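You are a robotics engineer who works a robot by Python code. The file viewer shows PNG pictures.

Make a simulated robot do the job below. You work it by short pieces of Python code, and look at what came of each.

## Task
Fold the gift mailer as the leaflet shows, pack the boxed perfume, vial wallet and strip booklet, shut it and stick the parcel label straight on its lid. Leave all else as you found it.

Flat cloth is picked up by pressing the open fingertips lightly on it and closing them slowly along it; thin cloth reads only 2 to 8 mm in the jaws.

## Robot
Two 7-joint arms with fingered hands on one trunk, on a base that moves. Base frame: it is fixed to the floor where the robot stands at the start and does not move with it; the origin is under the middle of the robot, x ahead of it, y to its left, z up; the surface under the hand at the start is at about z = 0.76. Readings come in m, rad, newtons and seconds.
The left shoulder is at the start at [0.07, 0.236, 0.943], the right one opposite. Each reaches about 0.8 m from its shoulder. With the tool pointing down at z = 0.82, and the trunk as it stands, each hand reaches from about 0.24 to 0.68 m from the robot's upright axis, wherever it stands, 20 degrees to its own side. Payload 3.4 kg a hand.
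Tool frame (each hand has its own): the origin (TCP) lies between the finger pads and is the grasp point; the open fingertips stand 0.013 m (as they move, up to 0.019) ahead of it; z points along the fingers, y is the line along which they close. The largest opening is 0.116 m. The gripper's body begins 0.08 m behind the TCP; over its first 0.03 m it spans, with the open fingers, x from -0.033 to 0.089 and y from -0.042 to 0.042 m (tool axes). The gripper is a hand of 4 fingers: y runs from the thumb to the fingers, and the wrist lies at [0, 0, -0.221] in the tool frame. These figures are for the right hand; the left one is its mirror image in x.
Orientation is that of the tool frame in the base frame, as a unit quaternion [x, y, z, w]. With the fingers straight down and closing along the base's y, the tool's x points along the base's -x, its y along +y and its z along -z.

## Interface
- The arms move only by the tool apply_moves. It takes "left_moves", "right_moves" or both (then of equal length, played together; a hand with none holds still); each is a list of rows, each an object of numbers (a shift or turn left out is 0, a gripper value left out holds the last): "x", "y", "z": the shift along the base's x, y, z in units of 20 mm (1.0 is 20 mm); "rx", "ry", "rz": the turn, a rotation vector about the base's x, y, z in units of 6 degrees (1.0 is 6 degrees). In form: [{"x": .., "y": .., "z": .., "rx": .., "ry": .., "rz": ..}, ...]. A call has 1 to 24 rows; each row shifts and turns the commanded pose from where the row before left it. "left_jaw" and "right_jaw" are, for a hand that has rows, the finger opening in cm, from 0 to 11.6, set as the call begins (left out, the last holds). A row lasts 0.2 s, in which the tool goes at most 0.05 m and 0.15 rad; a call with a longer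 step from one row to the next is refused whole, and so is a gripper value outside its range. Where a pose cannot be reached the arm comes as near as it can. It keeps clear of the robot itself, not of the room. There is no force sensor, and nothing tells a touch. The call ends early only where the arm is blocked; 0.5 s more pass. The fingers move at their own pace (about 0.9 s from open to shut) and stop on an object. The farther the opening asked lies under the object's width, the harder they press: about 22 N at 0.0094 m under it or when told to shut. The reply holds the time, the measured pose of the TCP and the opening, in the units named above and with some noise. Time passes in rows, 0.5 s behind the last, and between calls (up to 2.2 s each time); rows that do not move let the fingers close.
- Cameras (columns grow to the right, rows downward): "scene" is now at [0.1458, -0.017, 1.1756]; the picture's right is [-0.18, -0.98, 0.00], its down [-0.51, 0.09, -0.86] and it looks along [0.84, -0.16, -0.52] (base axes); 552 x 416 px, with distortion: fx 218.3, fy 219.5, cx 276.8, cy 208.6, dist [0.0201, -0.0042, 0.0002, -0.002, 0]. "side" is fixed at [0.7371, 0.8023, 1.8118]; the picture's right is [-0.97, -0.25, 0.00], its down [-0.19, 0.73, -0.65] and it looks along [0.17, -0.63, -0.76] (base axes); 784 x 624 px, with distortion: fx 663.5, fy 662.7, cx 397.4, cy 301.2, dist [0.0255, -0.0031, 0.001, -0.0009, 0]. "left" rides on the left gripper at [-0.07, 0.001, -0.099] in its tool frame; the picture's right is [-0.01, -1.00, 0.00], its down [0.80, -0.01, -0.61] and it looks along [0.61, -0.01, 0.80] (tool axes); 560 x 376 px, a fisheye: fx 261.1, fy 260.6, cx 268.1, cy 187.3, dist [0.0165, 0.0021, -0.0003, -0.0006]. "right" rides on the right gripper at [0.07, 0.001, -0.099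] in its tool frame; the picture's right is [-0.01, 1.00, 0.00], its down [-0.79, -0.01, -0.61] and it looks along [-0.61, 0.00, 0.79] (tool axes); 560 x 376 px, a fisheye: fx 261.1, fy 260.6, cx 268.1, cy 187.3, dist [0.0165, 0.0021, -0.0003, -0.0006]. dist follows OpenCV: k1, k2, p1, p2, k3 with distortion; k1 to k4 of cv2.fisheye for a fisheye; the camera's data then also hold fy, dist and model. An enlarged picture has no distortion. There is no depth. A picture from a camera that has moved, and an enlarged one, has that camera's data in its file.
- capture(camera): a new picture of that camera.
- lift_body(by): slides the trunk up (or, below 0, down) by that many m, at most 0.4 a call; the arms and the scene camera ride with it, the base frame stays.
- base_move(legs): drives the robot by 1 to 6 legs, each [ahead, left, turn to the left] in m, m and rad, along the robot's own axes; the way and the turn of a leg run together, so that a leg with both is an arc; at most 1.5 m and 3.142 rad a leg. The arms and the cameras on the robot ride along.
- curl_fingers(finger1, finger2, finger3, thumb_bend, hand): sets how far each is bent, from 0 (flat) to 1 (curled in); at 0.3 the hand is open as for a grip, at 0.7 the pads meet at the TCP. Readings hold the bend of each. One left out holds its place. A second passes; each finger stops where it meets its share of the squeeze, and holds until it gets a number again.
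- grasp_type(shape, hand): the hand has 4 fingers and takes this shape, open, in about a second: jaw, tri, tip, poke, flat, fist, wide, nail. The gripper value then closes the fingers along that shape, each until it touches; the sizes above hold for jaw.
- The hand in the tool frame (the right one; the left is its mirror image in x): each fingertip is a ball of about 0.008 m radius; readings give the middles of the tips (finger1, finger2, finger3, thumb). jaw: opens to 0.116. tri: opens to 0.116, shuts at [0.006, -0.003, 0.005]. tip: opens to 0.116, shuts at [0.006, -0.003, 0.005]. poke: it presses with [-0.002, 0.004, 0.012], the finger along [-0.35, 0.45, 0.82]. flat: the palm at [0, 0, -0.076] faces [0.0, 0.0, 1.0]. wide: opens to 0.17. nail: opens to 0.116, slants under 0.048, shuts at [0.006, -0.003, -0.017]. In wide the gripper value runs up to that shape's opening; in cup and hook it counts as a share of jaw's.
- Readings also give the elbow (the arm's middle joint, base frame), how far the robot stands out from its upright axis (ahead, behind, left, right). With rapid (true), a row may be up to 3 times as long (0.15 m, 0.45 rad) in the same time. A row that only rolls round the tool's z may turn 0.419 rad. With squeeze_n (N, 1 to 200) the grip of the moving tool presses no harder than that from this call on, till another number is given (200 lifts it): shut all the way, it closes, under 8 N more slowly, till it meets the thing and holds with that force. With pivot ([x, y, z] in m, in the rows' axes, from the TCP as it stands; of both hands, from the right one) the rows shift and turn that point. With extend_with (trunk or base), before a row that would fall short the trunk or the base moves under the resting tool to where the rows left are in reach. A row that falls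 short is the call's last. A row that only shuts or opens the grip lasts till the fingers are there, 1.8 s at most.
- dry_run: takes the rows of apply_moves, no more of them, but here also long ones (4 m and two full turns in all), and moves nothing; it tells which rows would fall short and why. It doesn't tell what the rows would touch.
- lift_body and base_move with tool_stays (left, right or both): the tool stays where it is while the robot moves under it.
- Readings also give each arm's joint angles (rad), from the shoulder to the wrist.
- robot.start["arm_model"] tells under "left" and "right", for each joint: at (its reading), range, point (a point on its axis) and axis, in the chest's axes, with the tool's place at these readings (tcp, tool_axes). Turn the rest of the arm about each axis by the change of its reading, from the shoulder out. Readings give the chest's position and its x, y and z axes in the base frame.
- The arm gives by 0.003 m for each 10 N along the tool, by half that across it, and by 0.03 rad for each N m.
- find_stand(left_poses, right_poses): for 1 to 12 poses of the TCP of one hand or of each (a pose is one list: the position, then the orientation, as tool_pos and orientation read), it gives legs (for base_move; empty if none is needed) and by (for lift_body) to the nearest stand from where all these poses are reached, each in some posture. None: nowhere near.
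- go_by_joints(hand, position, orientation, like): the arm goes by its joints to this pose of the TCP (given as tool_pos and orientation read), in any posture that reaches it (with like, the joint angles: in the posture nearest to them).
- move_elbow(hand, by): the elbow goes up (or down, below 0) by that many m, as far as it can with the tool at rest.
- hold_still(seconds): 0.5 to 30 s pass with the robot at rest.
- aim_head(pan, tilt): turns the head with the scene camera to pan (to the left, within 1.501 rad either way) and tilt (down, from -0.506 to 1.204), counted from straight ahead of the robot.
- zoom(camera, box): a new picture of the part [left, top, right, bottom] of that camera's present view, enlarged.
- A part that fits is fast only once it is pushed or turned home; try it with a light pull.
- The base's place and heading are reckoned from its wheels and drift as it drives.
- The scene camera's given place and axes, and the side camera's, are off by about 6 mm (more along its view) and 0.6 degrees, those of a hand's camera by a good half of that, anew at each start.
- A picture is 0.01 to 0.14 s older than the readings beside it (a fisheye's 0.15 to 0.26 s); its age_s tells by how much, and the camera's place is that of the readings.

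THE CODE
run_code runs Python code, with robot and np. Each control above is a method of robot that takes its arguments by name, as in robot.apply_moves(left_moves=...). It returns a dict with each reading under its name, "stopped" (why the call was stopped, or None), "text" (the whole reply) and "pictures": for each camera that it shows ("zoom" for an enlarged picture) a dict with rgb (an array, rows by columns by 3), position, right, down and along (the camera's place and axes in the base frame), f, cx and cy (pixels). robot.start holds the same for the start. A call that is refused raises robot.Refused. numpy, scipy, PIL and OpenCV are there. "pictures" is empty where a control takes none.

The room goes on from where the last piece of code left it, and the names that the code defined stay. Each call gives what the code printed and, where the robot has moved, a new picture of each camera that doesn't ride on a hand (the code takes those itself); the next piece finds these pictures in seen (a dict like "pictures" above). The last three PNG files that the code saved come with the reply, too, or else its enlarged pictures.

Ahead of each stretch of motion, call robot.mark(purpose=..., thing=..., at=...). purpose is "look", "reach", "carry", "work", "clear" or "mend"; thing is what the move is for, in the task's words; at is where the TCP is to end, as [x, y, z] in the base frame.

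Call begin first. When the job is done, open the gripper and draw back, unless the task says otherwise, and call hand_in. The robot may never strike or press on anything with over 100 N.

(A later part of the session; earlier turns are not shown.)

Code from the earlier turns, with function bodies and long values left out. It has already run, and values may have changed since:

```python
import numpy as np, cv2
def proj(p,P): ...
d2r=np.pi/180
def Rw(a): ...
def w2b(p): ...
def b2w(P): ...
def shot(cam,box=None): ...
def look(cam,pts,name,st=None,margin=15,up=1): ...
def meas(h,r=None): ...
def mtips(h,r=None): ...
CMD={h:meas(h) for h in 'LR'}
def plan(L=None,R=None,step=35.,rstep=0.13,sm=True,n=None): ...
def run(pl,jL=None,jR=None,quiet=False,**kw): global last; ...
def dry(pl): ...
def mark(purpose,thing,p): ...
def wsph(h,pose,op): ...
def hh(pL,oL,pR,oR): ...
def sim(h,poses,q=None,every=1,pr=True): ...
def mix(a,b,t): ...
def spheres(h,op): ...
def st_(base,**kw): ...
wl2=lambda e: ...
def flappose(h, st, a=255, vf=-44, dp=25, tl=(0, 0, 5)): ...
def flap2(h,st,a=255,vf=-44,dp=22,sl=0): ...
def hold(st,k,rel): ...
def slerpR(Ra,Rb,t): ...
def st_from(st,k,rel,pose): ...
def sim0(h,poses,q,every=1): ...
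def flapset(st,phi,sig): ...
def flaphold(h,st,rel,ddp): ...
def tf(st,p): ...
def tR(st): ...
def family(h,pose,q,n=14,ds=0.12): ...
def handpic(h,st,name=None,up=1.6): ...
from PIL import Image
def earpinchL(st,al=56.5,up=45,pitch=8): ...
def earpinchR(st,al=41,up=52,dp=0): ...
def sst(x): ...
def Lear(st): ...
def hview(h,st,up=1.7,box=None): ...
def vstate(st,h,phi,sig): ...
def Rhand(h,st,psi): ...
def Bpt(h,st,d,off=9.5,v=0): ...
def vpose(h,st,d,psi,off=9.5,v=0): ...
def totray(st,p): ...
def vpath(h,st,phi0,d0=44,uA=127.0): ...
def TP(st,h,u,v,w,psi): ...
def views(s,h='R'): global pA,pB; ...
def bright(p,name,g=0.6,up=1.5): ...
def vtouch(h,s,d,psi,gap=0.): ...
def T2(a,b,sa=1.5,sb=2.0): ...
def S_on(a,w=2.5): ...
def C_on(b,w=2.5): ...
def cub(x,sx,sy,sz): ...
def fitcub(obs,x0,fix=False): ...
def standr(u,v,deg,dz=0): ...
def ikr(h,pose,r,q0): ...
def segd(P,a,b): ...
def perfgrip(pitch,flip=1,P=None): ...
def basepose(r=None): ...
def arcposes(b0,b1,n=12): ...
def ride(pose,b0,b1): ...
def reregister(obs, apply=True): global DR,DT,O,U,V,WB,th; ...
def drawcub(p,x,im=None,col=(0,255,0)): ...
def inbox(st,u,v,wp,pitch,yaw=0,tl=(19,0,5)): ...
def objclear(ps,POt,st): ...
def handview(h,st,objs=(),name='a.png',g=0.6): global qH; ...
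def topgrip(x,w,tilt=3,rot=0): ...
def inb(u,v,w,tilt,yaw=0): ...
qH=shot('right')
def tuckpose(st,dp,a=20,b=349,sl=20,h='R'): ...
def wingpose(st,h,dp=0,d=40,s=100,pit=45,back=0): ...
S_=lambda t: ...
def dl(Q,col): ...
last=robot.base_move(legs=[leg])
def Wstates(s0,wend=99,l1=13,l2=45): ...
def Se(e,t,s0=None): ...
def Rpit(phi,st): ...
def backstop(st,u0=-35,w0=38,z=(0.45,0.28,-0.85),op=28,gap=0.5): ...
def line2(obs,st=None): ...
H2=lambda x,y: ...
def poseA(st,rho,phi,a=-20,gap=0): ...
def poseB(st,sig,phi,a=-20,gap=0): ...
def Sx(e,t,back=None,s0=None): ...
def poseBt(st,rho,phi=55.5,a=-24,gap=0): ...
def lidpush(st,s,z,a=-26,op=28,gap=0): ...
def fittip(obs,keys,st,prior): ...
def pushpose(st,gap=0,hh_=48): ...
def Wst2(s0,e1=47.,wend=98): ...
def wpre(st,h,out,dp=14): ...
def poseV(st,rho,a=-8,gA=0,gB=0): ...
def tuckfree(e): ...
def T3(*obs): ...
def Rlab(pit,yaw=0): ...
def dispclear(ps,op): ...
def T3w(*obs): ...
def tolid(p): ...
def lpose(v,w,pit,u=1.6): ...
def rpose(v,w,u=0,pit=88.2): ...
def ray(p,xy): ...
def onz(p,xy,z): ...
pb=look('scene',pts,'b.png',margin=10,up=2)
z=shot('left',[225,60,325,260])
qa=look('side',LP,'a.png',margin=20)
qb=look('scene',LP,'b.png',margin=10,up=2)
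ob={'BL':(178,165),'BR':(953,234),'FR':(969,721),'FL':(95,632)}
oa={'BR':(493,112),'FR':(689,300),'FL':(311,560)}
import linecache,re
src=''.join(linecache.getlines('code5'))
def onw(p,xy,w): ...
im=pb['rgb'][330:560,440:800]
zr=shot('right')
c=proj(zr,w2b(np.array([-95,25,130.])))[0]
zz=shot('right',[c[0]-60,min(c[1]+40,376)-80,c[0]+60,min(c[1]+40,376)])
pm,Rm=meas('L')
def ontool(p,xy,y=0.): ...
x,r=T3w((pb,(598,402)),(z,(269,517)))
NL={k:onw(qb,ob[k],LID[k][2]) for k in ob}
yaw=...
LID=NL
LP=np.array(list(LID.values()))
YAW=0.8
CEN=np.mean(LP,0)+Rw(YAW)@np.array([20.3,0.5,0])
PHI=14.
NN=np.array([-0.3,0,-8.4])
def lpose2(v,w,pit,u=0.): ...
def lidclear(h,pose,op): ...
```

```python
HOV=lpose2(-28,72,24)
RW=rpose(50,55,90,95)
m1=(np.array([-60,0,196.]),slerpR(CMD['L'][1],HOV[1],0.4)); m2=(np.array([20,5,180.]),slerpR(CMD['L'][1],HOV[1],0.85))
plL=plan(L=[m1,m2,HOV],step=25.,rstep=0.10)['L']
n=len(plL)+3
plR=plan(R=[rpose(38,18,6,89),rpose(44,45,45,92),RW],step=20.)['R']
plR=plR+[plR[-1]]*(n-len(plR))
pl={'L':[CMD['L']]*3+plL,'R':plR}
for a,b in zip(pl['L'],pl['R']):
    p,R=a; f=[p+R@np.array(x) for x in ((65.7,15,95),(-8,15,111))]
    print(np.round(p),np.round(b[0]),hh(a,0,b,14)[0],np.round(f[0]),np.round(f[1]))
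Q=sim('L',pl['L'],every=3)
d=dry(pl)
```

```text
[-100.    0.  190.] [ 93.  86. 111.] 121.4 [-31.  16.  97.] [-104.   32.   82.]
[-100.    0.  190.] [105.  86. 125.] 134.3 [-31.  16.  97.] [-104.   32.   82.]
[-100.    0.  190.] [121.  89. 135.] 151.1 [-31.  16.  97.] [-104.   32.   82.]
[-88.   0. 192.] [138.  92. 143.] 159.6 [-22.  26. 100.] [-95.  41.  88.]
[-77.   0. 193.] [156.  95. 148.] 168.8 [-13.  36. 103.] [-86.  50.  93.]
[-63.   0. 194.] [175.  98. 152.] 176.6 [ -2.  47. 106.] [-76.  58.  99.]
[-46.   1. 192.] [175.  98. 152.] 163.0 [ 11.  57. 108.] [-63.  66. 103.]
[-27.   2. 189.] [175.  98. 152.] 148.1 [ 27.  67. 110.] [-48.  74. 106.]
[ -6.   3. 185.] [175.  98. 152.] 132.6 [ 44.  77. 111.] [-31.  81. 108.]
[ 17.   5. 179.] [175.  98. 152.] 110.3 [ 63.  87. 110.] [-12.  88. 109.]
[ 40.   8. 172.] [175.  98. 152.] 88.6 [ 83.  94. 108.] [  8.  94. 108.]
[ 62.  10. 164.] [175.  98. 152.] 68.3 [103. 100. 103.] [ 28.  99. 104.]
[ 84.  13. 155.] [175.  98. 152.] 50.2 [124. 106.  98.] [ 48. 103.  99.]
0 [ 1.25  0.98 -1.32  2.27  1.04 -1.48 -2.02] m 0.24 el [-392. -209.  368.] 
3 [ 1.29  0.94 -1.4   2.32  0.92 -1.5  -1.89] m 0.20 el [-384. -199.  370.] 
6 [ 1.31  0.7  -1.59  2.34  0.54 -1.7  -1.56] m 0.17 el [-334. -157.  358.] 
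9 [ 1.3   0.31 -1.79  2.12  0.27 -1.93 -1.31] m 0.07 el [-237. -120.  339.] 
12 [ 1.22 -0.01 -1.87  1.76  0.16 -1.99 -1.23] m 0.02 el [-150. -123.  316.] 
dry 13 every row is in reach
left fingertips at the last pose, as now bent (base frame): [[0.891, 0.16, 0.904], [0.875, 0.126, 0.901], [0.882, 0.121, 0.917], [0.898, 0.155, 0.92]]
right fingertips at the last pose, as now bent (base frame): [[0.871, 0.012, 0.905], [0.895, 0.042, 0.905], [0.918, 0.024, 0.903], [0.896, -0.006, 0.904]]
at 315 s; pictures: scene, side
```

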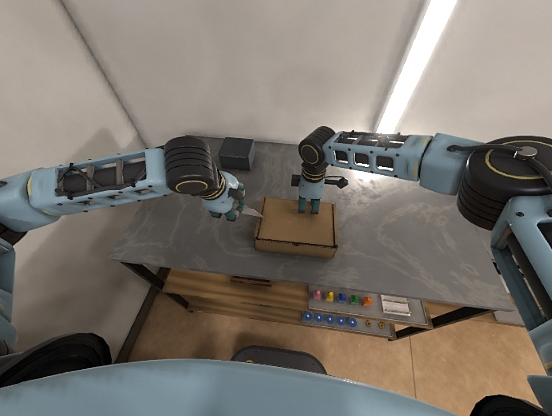

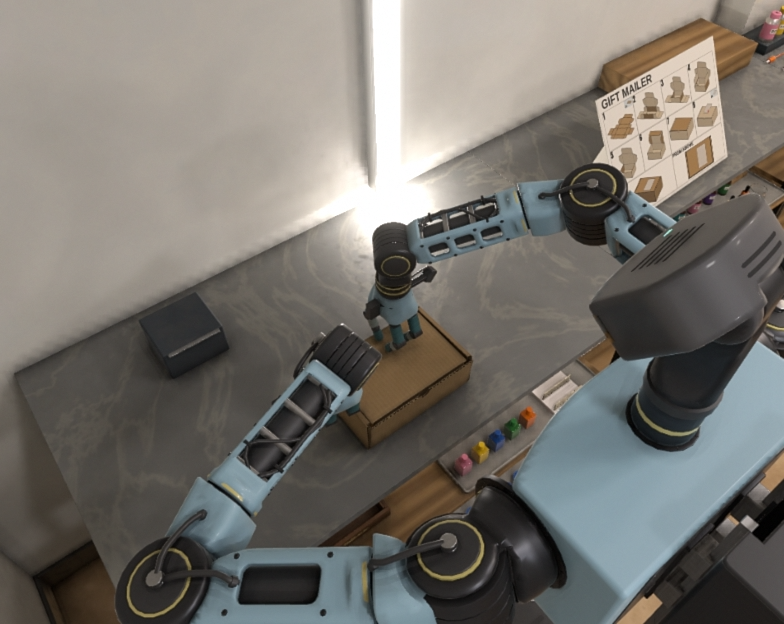

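```python
HOV=lpose2(-25,77,27)
m1=(np.array([-60,0,197.]),slerpR(CMD['L'][1],HOV[1],0.4)); m2=(np.array([20,5,183.]),slerpR(CMD['L'][1],HOV[1],0.85))
plL=plan(L=[m1,m2,HOV],step=25.,rstep=0.10)['L']
n=len(plL)+3
plR=plan(R=[rpose(38,18,6,89),rpose(44,45,45,92),RW],step=20.)['R']
plR=plR+[plR[-1]]*(n-len(plR))
pl={'L':[CMD['L']]*3+plL,'R':plR}
mark('mend','parcel label',HOV[0])
run(pl,jL=0,jR=0.4)
PP=np.array([CEN+np.array(x) for x in ((-60,-70,0),(60,70,0),(-60,70,0),(60,-70,80),(-60,-70,80))])
qa=look('side',PP,'a.png',margin=5)
qb=look('scene',PP,'b.png',margin=3,up=2)
handview('L',None,name='c.png')
```

```text
L pos [ 82.3  15.4 161. ] err [-1.7 -0.7  0.3] rot [-0.   0.1 -0.1] w 0.0019 q [ 1.15  0.02 -1.76  1.79  0.09 -2.01 -1.36] el [-158. -128.  296.]
R pos [175.   97.  152.9] err [ 0.4 -1.3  1.1] rot [0.2 0.4 0. ] w 0.0049 q [ 1.71  0.39 -1.92  1.25  1.86 -1.38 -2.36] el [ 370. -110.  441.]
at 320 s; pictures: scene, side, a.png, b.png, c.png
```

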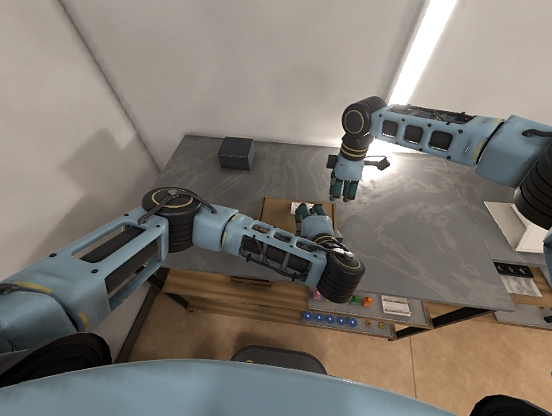

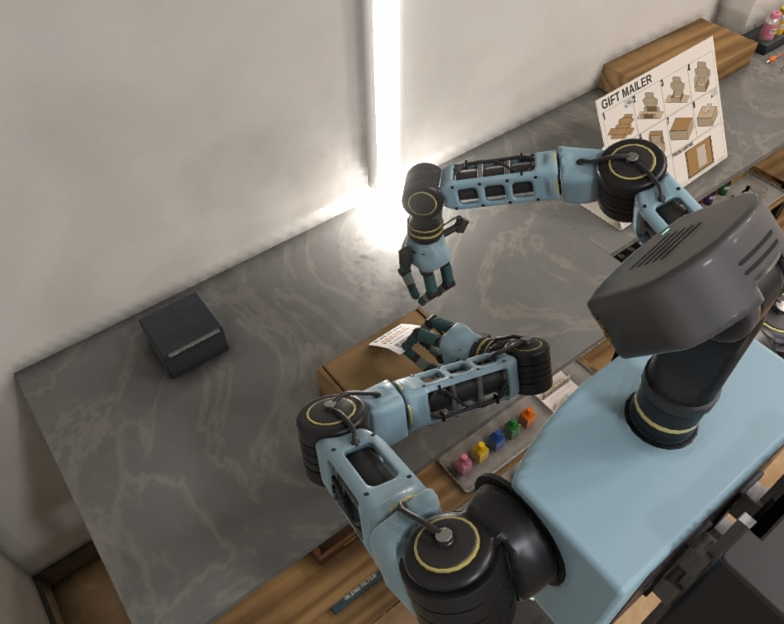

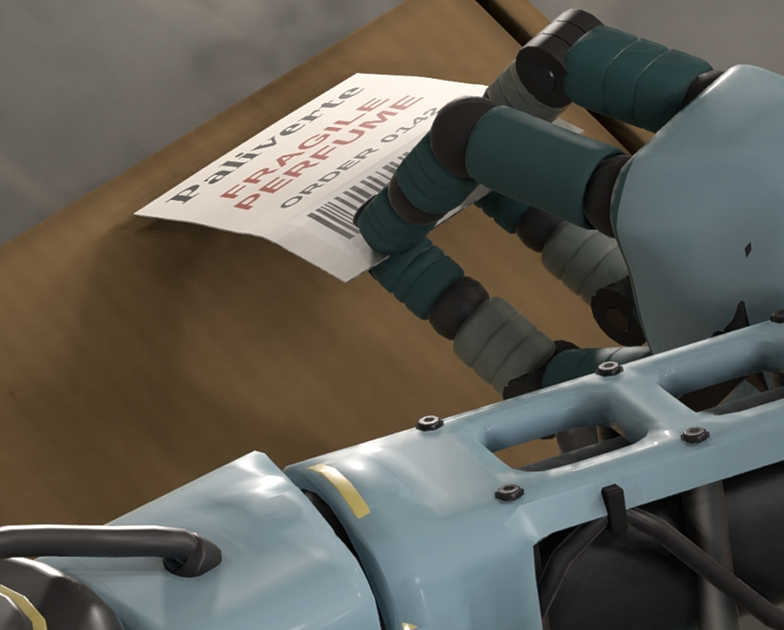

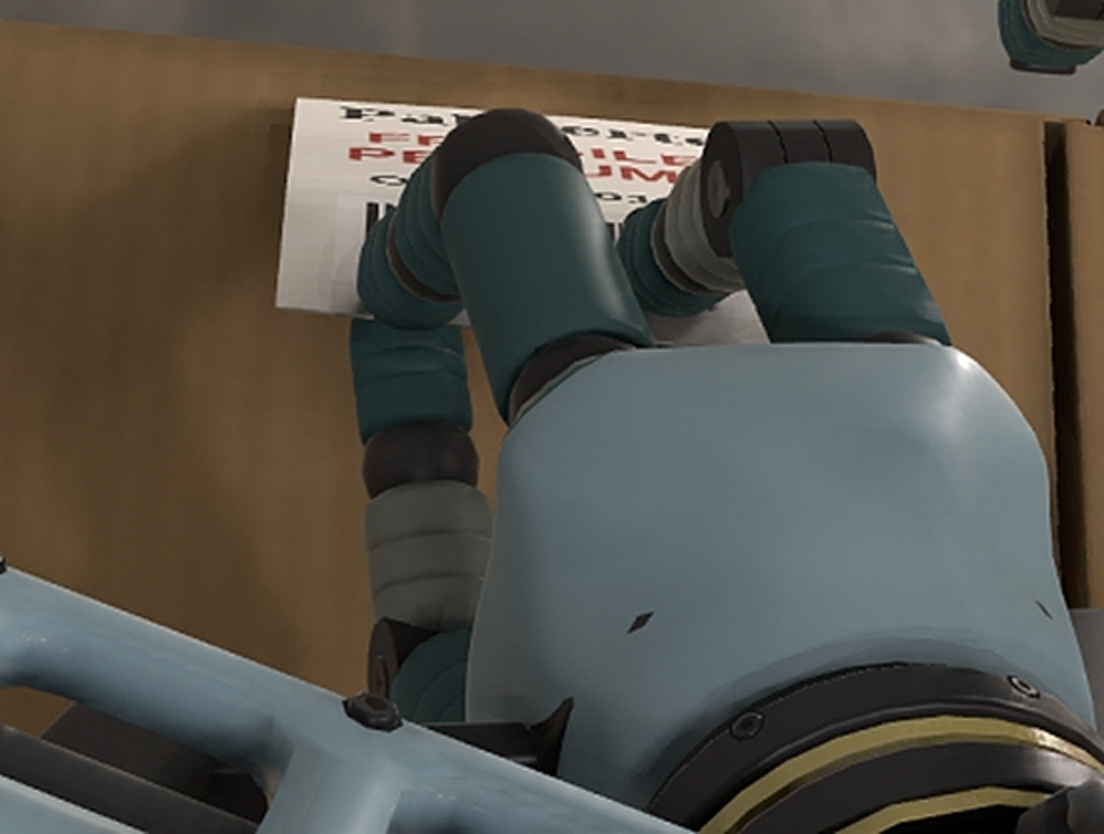

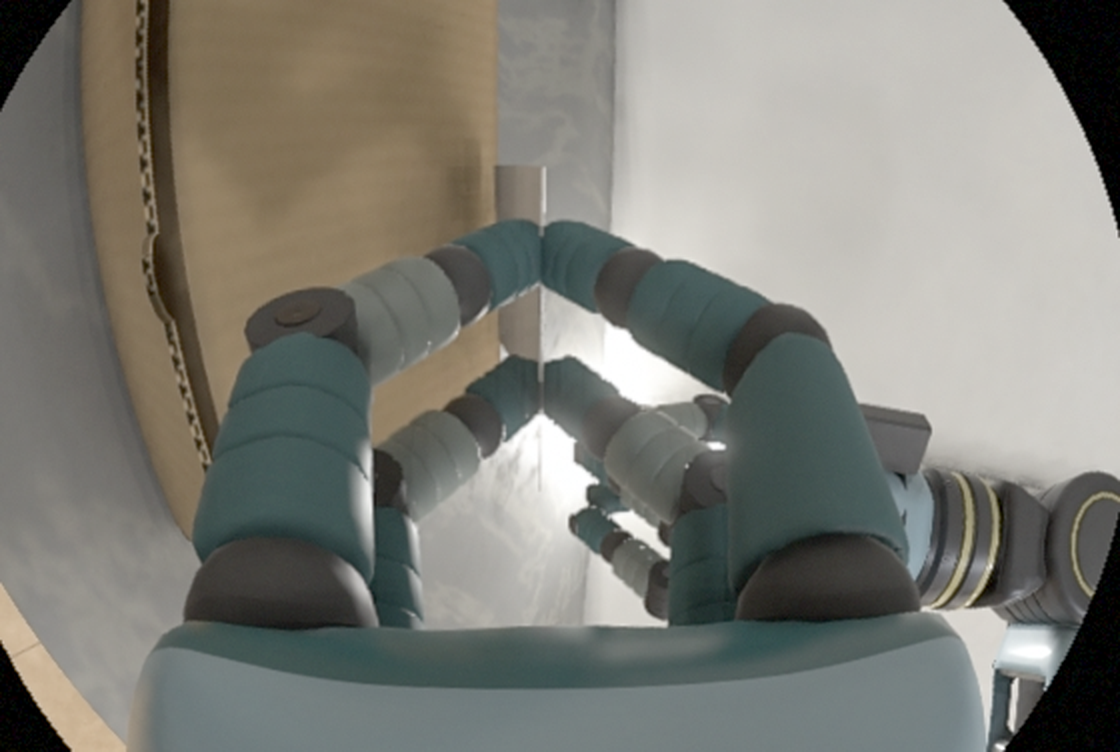

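```python
for nm,a,b in (('FL',(134,214),(297,97)),('NL',(346,281),(276,308))):
    x,r=T3w((qa,a),(qb,b)); print(nm,np.round(tolid(x),1),r)
handview('R',None,name='c.png')
pr=qH
cs=proj(pr,w2b(np.array([CEN+np.array(x) for x in ((-38,57,12),(38,57,12),(38,-38,82),(-38,-38,82))]))); print(cs)
qr=shot('right',[200,190,420,376]); Image.fromarray(qr['rgb']).save('a.png')
```

```text
FL [-39.3  54.6  12.6] [0.0001, 0.0001]
NL [-39.2 -36.7  80.2] [0.0005, 0.0005]
[[256.977  249.5867]
 [255.398  188.016 ]
 [404.9844 246.9451]
 [371.3436 301.9994]]
at 320 s; pictures: c.png, a.png
```

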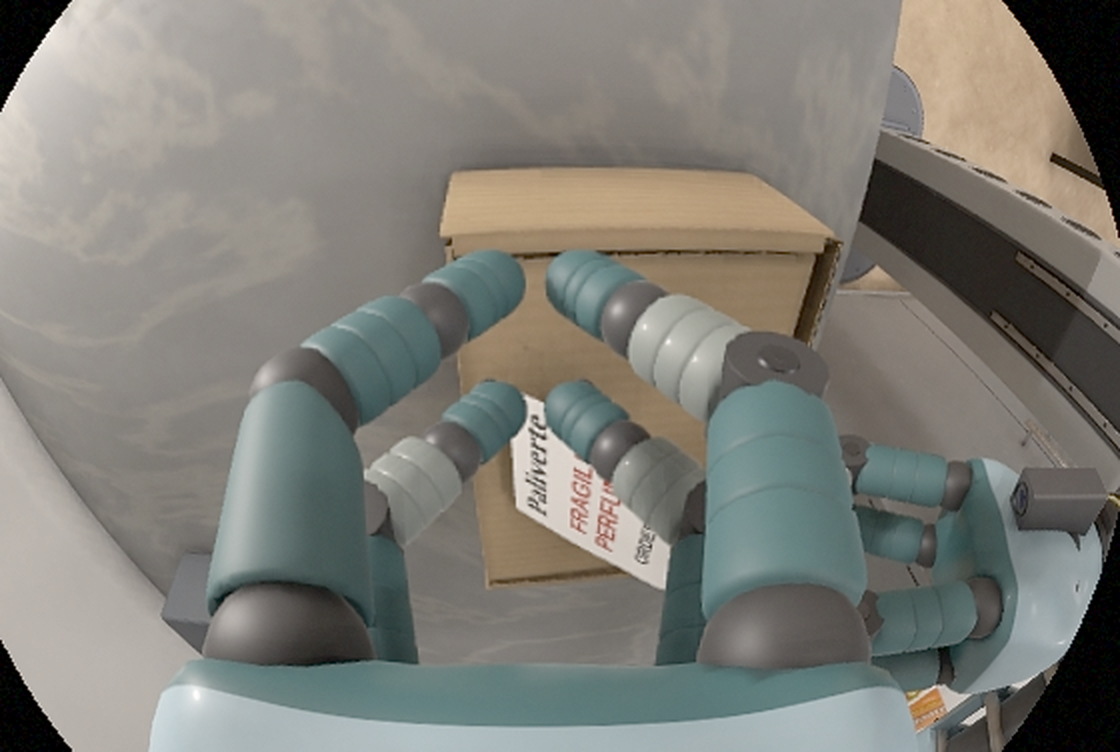

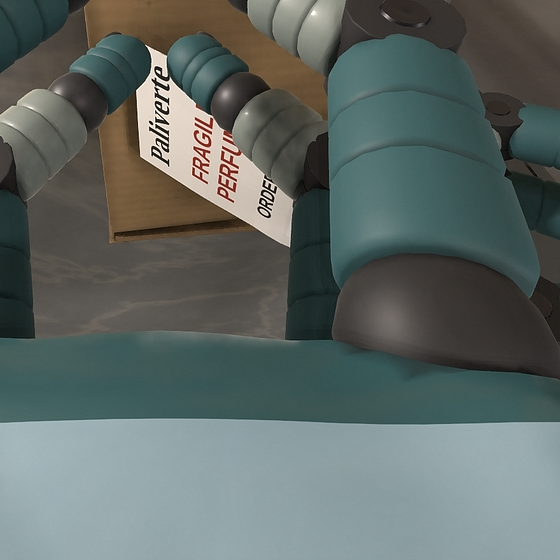

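```python
LD=[lpose2(v,w,p,1.0) for v,w,p in ((-23,71,27),(-22.8,65.5,27),(-29,56,29),(-34.8,46,33),(-37,37,38.5),(-37,30,43))]
print([lidclear('L',P,0)[0] for P in LD], lidclear('L',LD[-1],26))
pl={'L':LD}
d=dry(pl)
assert 'every row' in d['text']
mark('carry','parcel label',LD[-1][0])
run(pl)
qa=look('side',PP,'a.png',margin=5)
qb=look('scene',PP,'b.png',margin=3,up=2)
handview('L',None,name='c.png')
```

```text
[44.6, 39.1, 27.0, 20.2, 15.7, 12.5] (5.8, 'nail', array([ 15., -43.,   7.]))
dry 6 every row is in reach
left fingertips at the last pose, as now bent (base frame): [[0.883, 0.165, 0.866], [0.868, 0.131, 0.86], [0.873, 0.127, 0.867], [0.888, 0.161, 0.875]]
L pos [ 84.4   4.4 114.8] err [-0.7 -0.6 -0.1] rot [0.1 0.2 0.2] w 0.0007 q [ 1.07  0.04 -1.66  1.73  0.28 -1.92 -1.44] el [-163. -134.  280.]
at 322 s; pictures: scene, side, a.png, b.png, c.png
```

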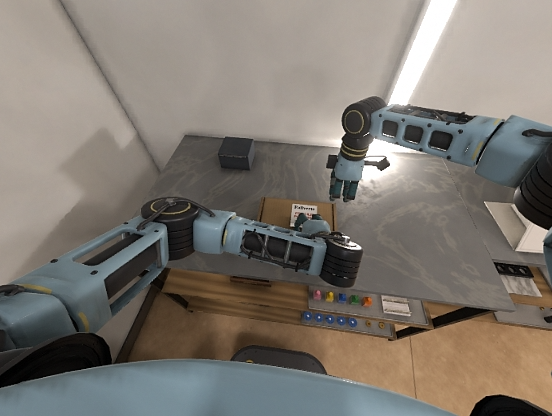

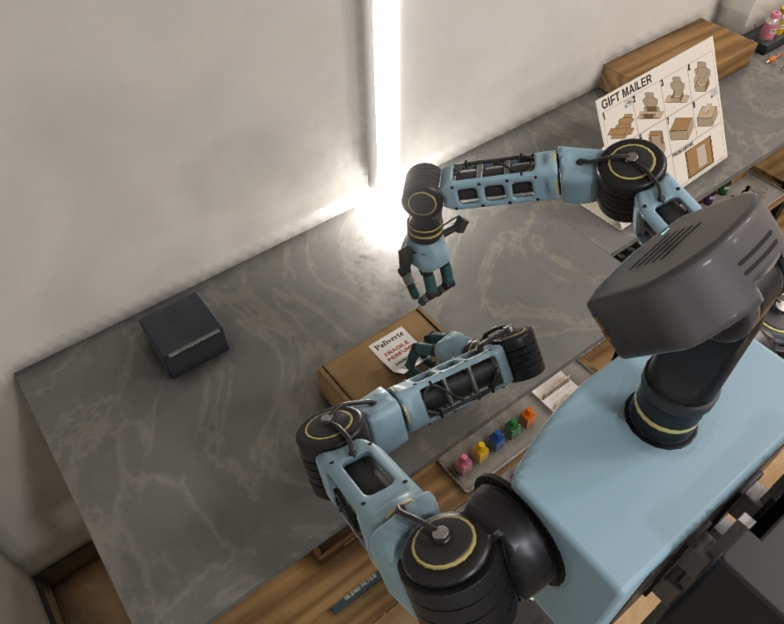

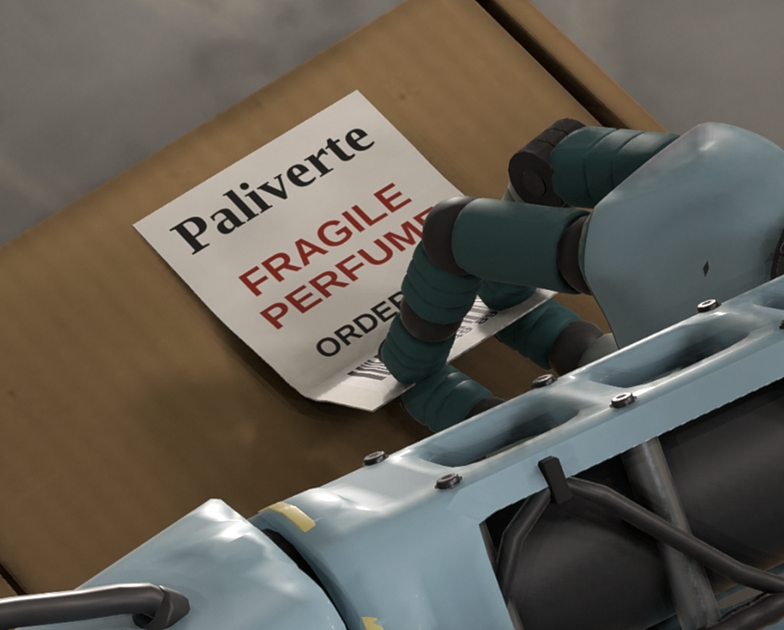

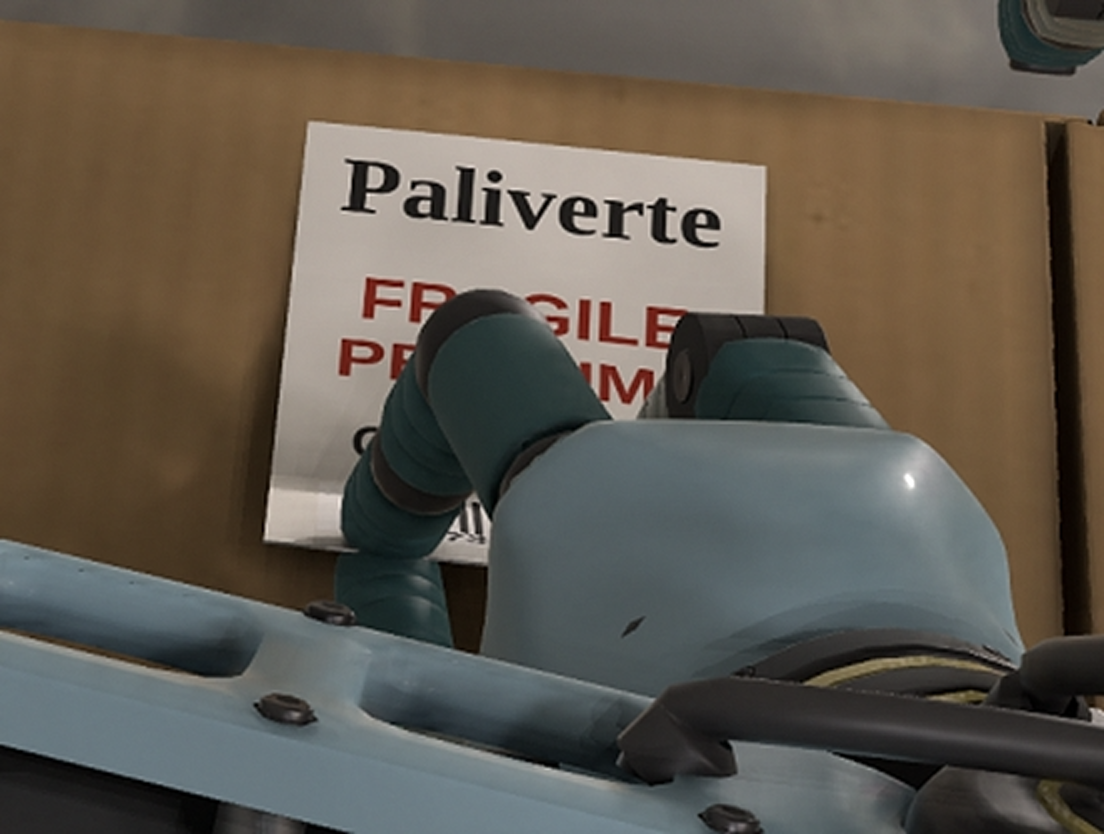

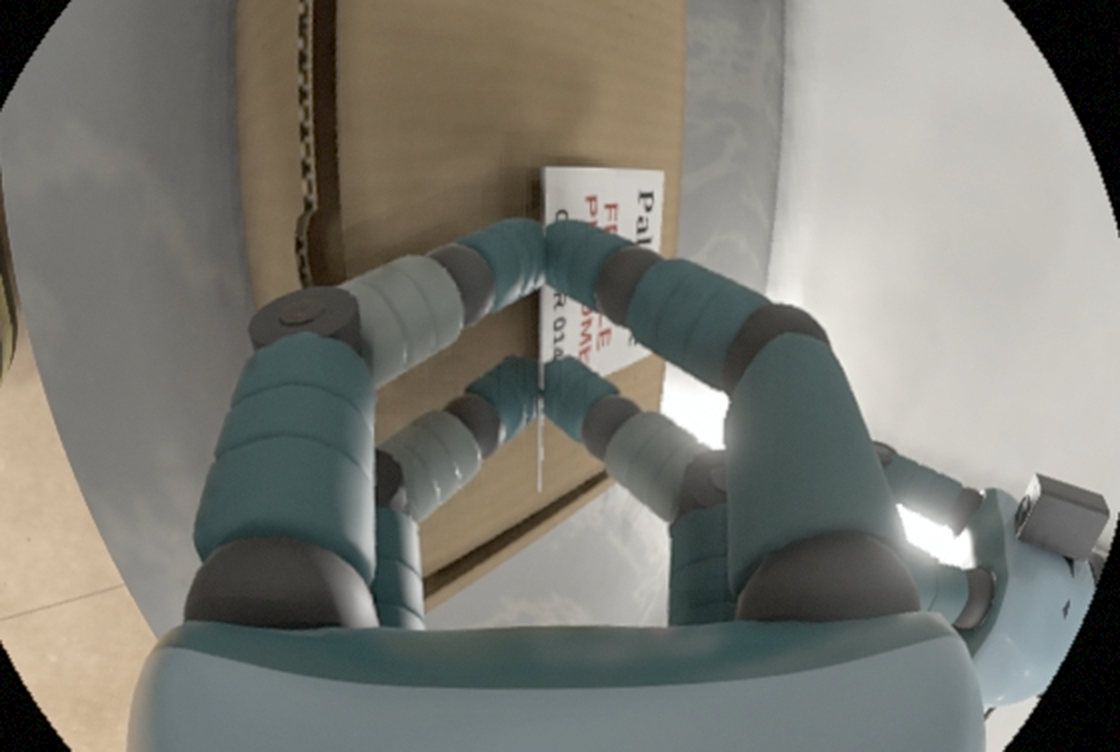

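```python
for nm,a,b in (('FL',(133,225),(308,121)),('FR',(358,89),(767,165)),('NL',(374,411),(263,541))):
    x,r=T3w((qa,a),(qb,b)); print(nm,np.round(tolid(x),1),r)
tgt=rpose(43,-4.5,0,95)
way=[rpose(47,36,28,95),rpose(43,14,1,95),rpose(43,5,0,95)]
pl=plan(R=way,step=25.)
pl['R']+=[rpose(43,0.,0,95),tgt,tgt]
print([hh(CMD['L'],0,p,4)[0] for p in pl['R']], hh(CMD['L'],26,rpose(43,1,0,95),4))
d=dry(pl)
```

```text
FL [-37.3  58.3   1.9] [0.0003, 0.0003]
FR [39.3 57.7  2.1] [0.0003, 0.0003]
NL [-38.3 -47.   35.9] [0.0002, 0.0002]
[39.8, 31.4, 30.6, 26.1, 22.6, 22.2, 21.6, 21.6] (13.4, 'tip', 'fing')
dry 8 every row is in reach
right fingertips at the last pose, as now bent (base frame): [[0.924, 0.085, 0.845], [0.947, 0.115, 0.846], [0.963, 0.103, 0.845], [0.94, 0.073, 0.844]]
at 322 s; pictures: scene, side
```

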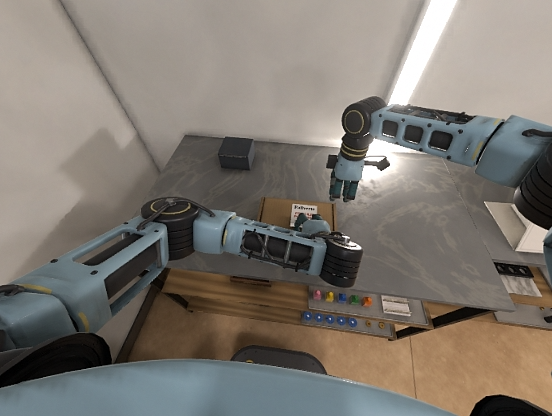

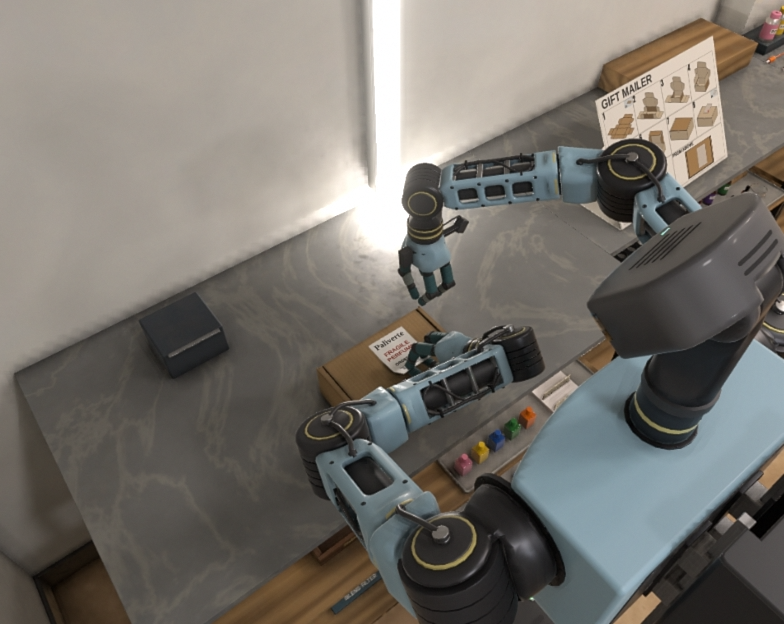

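```python
tgt=rpose(42,-4.5,1,95)
way=[rpose(47,36,28,95),rpose(42,14,2,95),rpose(42,5,1,95)]
pl=plan(R=way,step=25.)
pl['R']+=[rpose(42,0.,1,95),tgt,tgt]
mark('work','parcel label',tgt[0])
run(pl)
print(np.round([tolid(t) for t in mtips('R')],1))
mark('clear','parcel label',CMD['L'][0])
run({'L':[CMD['L']]},jL=2.6)
print(last['left_fingertips'])
qa=look('side',PP,'a.png',margin=5)
qb=look('scene',PP,'b.png',margin=3,up=2)
handview('L',None,name='c.png')
```

```text
R pos [86.5 88.3 96.8] err [ 0.8 -0.8  4.5] rot [ 0.5  0.2 -0.1] w 0.0049 q [ 1.59  0.11 -1.96  1.04  1.85 -1.3  -2.28] el [294. -99. 410.]
[[ 21.   36.3  13.6]
 [-17.1  35.1  12.9]
 [-16.5  49.   11.7]
 [ 20.6  48.8  11. ]]
L pos [ 84.4   5.5 115.9] err [-0.7  0.6  1. ] rot [0.2 0.1 0. ] w 0.0281 q [ 1.07  0.04 -1.66  1.73  0.27 -1.91 -1.44] el [-164. -135.  283.]
[[-0.019, 0.0209, 0.0054], [0.0196, 0.0245, 0.0047], [0.0189, -0.0208, 0.0047], [-0.0188, -0.0207, 0.0036]]
at 326 s; pictures: scene, side, a.png, b.png, c.png
```

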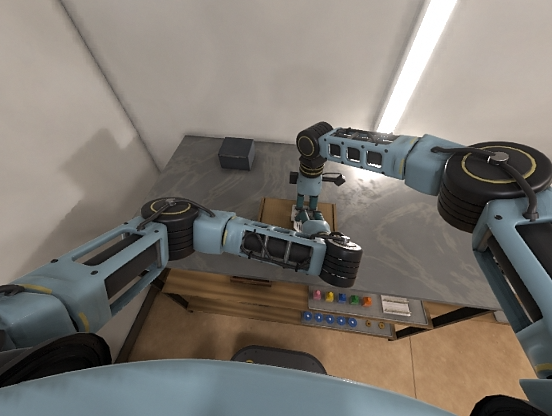

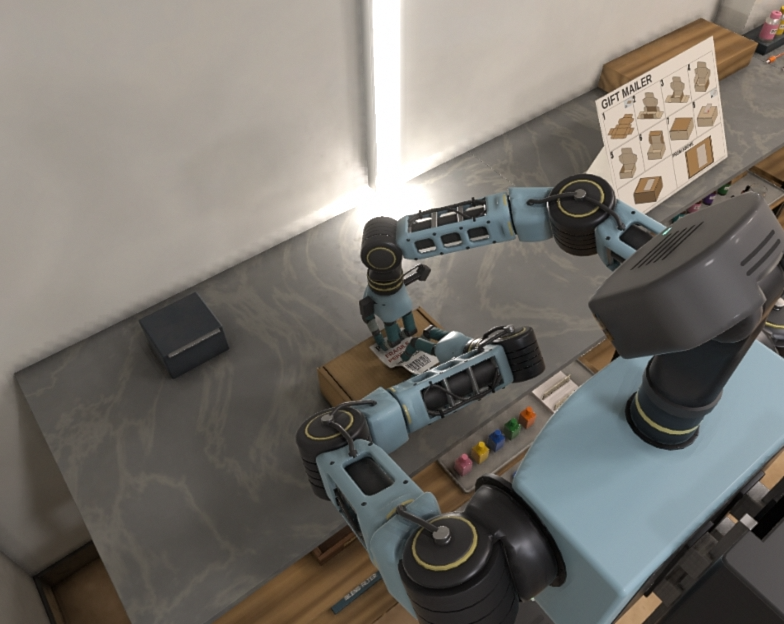

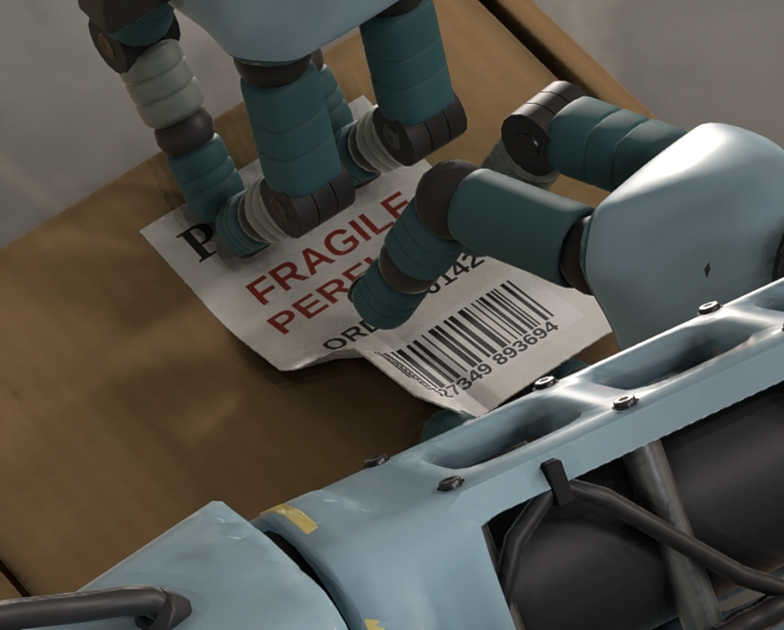

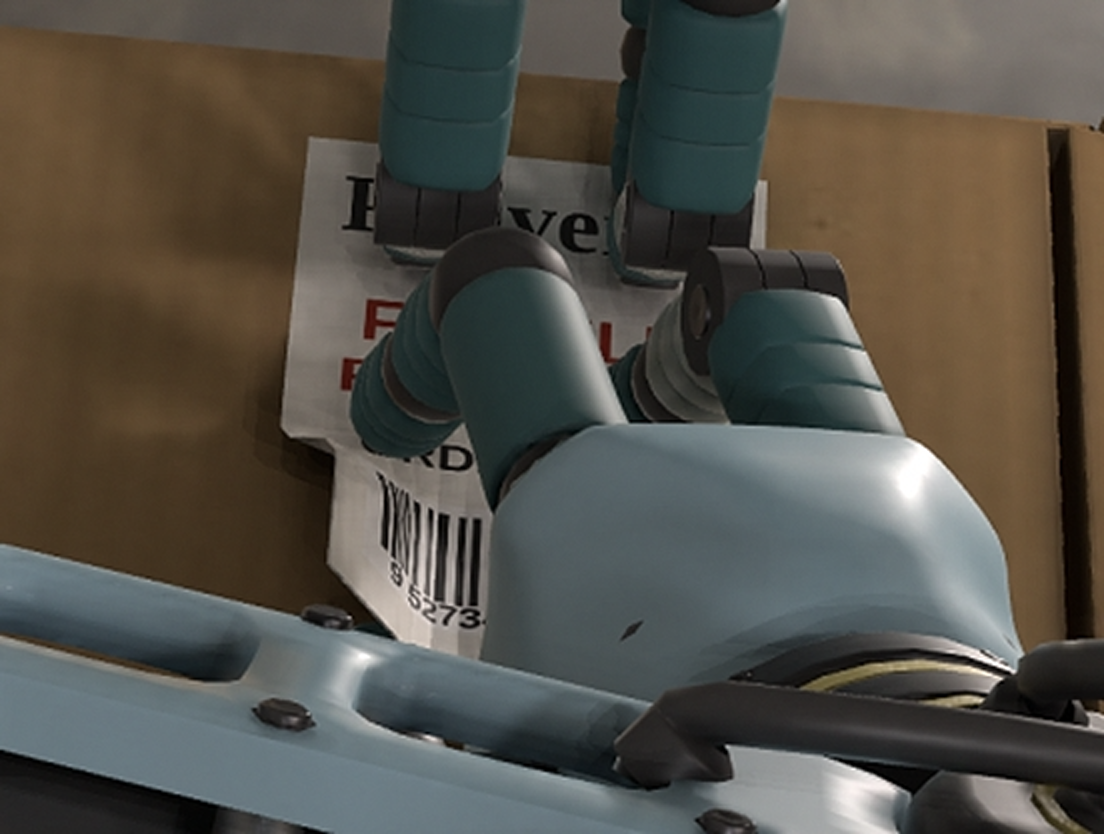

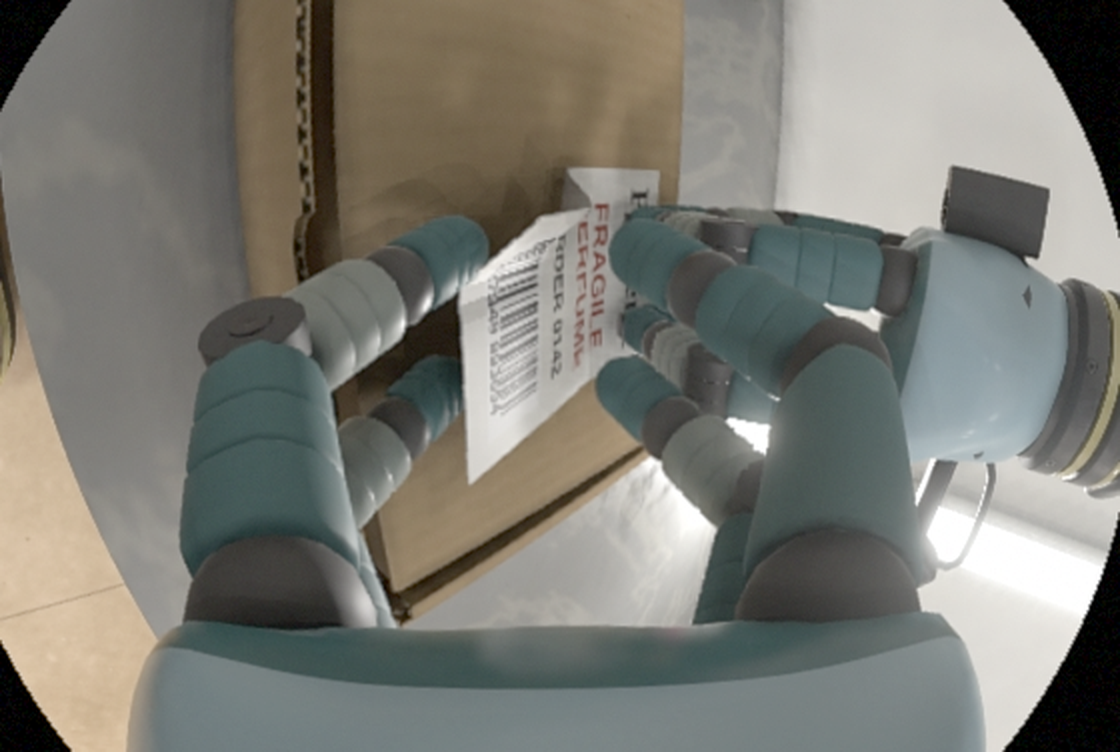

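```python
z=shot('left',[190,60,350,260]); Image.fromarray(z['rgb']).resize((1120,1120),Image.LANCZOS).save('a.png')
PQ=np.array([CEN+np.array(x) for x in ((-45,-75,0),(45,10,0),(-45,10,0),(45,-75,30),(-45,-75,30))])
qa2=look('side',PQ,'b.png',margin=2)
handview('R',None,name='c.png')
print(z['rgb'].shape)
```

```text
(560, 560, 3)
at 326 s; pictures: a.png, b.png, c.png
```

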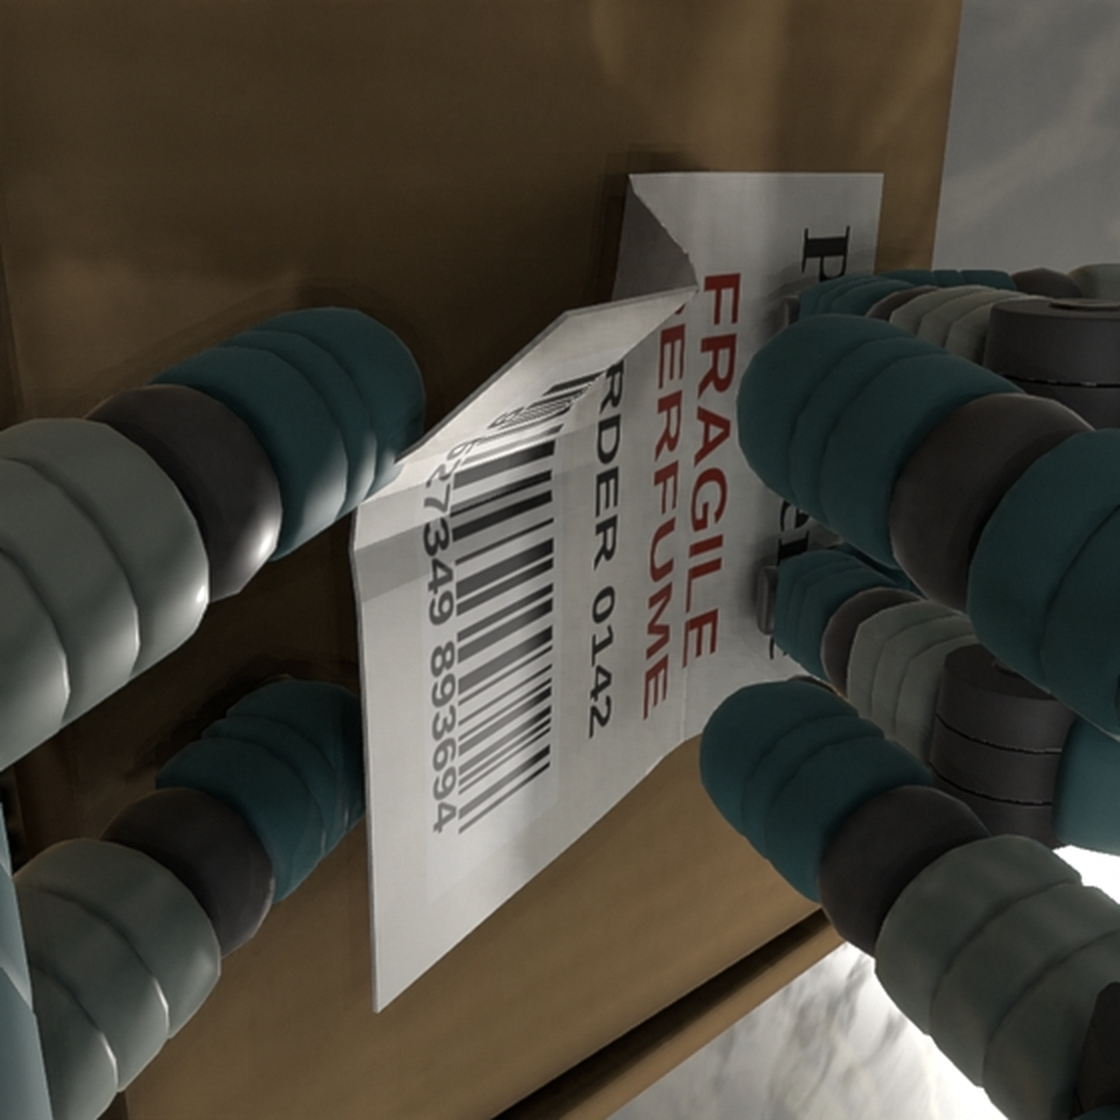

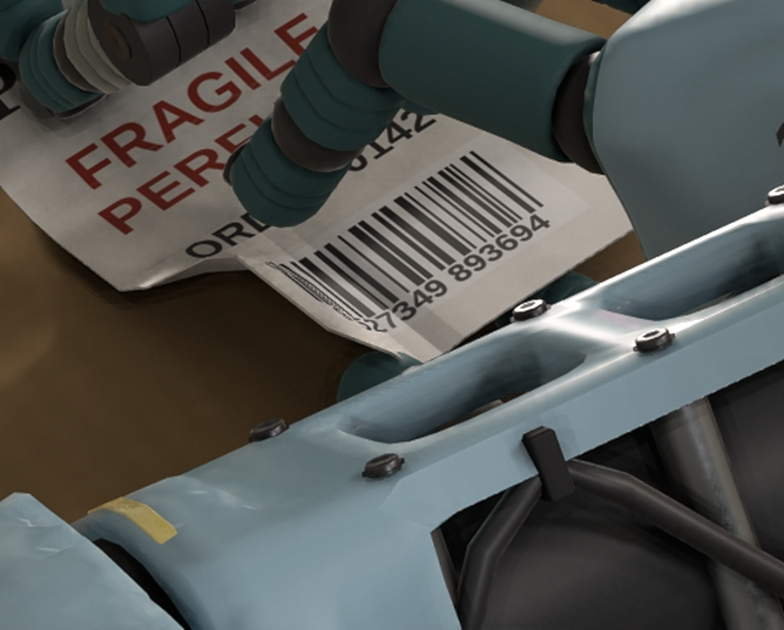

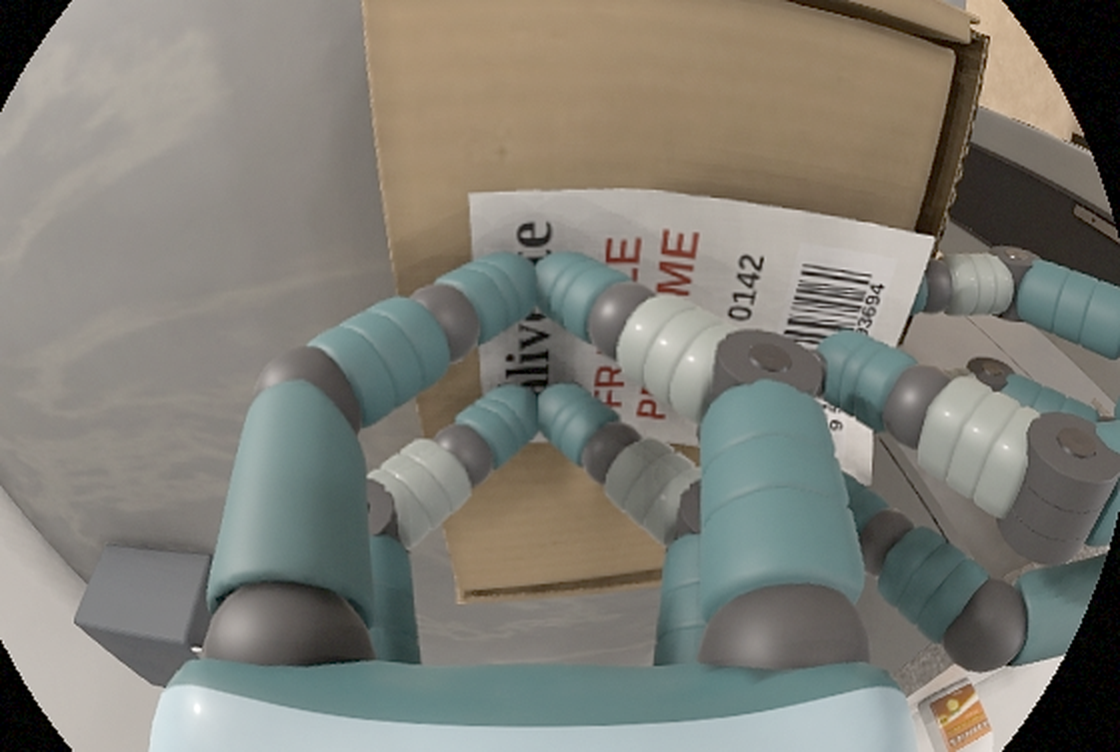

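```python
qr=qH
pm,Rm=meas('L')
P={'A nearR':[(z,H2(378,1012)),(qr,H2(935,237)),(qa,(612,331))],
   'C nearL':[(z,H2(567,311)),(qa2,(340,338)),(qb,(329,563))],
   'D flapfar':[(z,H2(697,290)),(qa2,(245,268)),(qb,(333,455))],
   'E midL':[(z,H2(633,175)),(qa2,(122,291)),(qb,(283,432))],
   'B hinge':[(z,H2(355,515)),(qa2,(425,363))],
   'FL':[(z,H2(883,173)),(qa,(139,231)),(qb,(308,137))],
   'FR':[(qr,H2(470,194)),(qa,(363,96)),(qb,(768,181))]}
for k,o in P.items():
    x,r=T3w(*o); print(k,np.round(tolid(x),1),'tool',np.round(Rm.T@(x-pm),1),r)
print(np.round([tolid(t) for t in mtips('L')],1))
print(np.round([tolid(t) for t in mtips('R')],1))
print(last['left_bend'])
```

```text
A nearR [ 36.3 -57.7  21.2] tool [ 35.8  21.7 -12.8] [0.0023, 0.0018, 0.0039]
C nearL [-29.  -54.5  42.5] tool [-30.6   3.9  -8.8] [0.0004, 0.001, 0.0006]
D flapfar [-29.2 -30.8  35.6] tool [-25.4  -7.1  12.7] [0.0011, 0.001, 0.0002]
E midL [-37.   -8.1   9. ] tool [-24.6  -3.   48.4] [0.0009, 0.0007, 0.0011]
B hinge [-10.2 -54.6  17.9] tool [-8.3 22.   2.9] [0.0006, 0.0006]
FL [-37.   55.3   2.8] tool [-12.2 -41.6  97.5] [0.0008, 0.0005, 0.0006]
FR [38.9 55.5  1.9] tool [ 61.6 -41.2  79.8] [0.0011, 0.0003, 0.0008]
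[[-21.2 -53.9  18.8]
 [ 16.4 -50.   10.3]
 [ 15.7 -19.3  43.6]
 [-20.6 -26.9  50.5]]
[[ 20.3  35.5  12.9]
 [-18.3  34.5  13.9]
 [-17.3  49.3  12. ]
 [ 19.8  49.2  11.4]]
[0.61, 0.59, 0.61, 0.6]
at 326 s; pictures: none, as the robot has not moved
```

```python
p0,R0=CMD['L']
bk=Rw(YAW)@np.array([0,-np.cos(6*d2r),np.sin(6*d2r)])
tR_=rpose(42,-7,1,95)
pl={'L':[(p0,R0),(p0+bk*3,R0),(p0+bk*7,R0),(p0+bk*12,R0)],'R':[tR_]*4}
mark('clear','parcel label',pl['L'][-1][0])
run(pl)
print(last['left_fingertips'])
print(np.round([tolid(t) for t in mtips('L')],1))
qa=look('side',PP,'a.png',margin=5)
qb=look('scene',PP,'b.png',margin=3,up=2)
z=shot('left',[190,60,350,260]); Image.fromarray(z['rgb']).resize((1120,1120),Image.LANCZOS).save('c.png')
```

```text
L pos [ 85.8  -8.4 115.1] err [ 0.5 -1.3 -1. ] rot [ 0.2 -0.   0.3] w 0.0272 q [ 1.06  0.03 -1.67  1.76  0.27 -1.94 -1.43] el [-162. -140.  278.]
R pos [85.9 88.6 97.2] err [ 0.2 -0.5  7.4] rot [ 0.5  0.2 -0.1] w 0.005 q [ 1.58  0.11 -1.95  1.03  1.85 -1.3  -2.28] el [293. -99. 408.]
[[-0.019, 0.0209, 0.0054], [0.0187, 0.0225, 0.0047], [0.0189, -0.0208, 0.0047], [-0.0188, -0.0207, 0.0036]]
[[-20.  -67.9  18. ]
 [ 16.8 -62.6  11.1]
 [ 16.8 -33.2  42.8]
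 [-19.5 -40.9  49.7]]
at 328 s; pictures: scene, side, a.png, b.png, c.png
```

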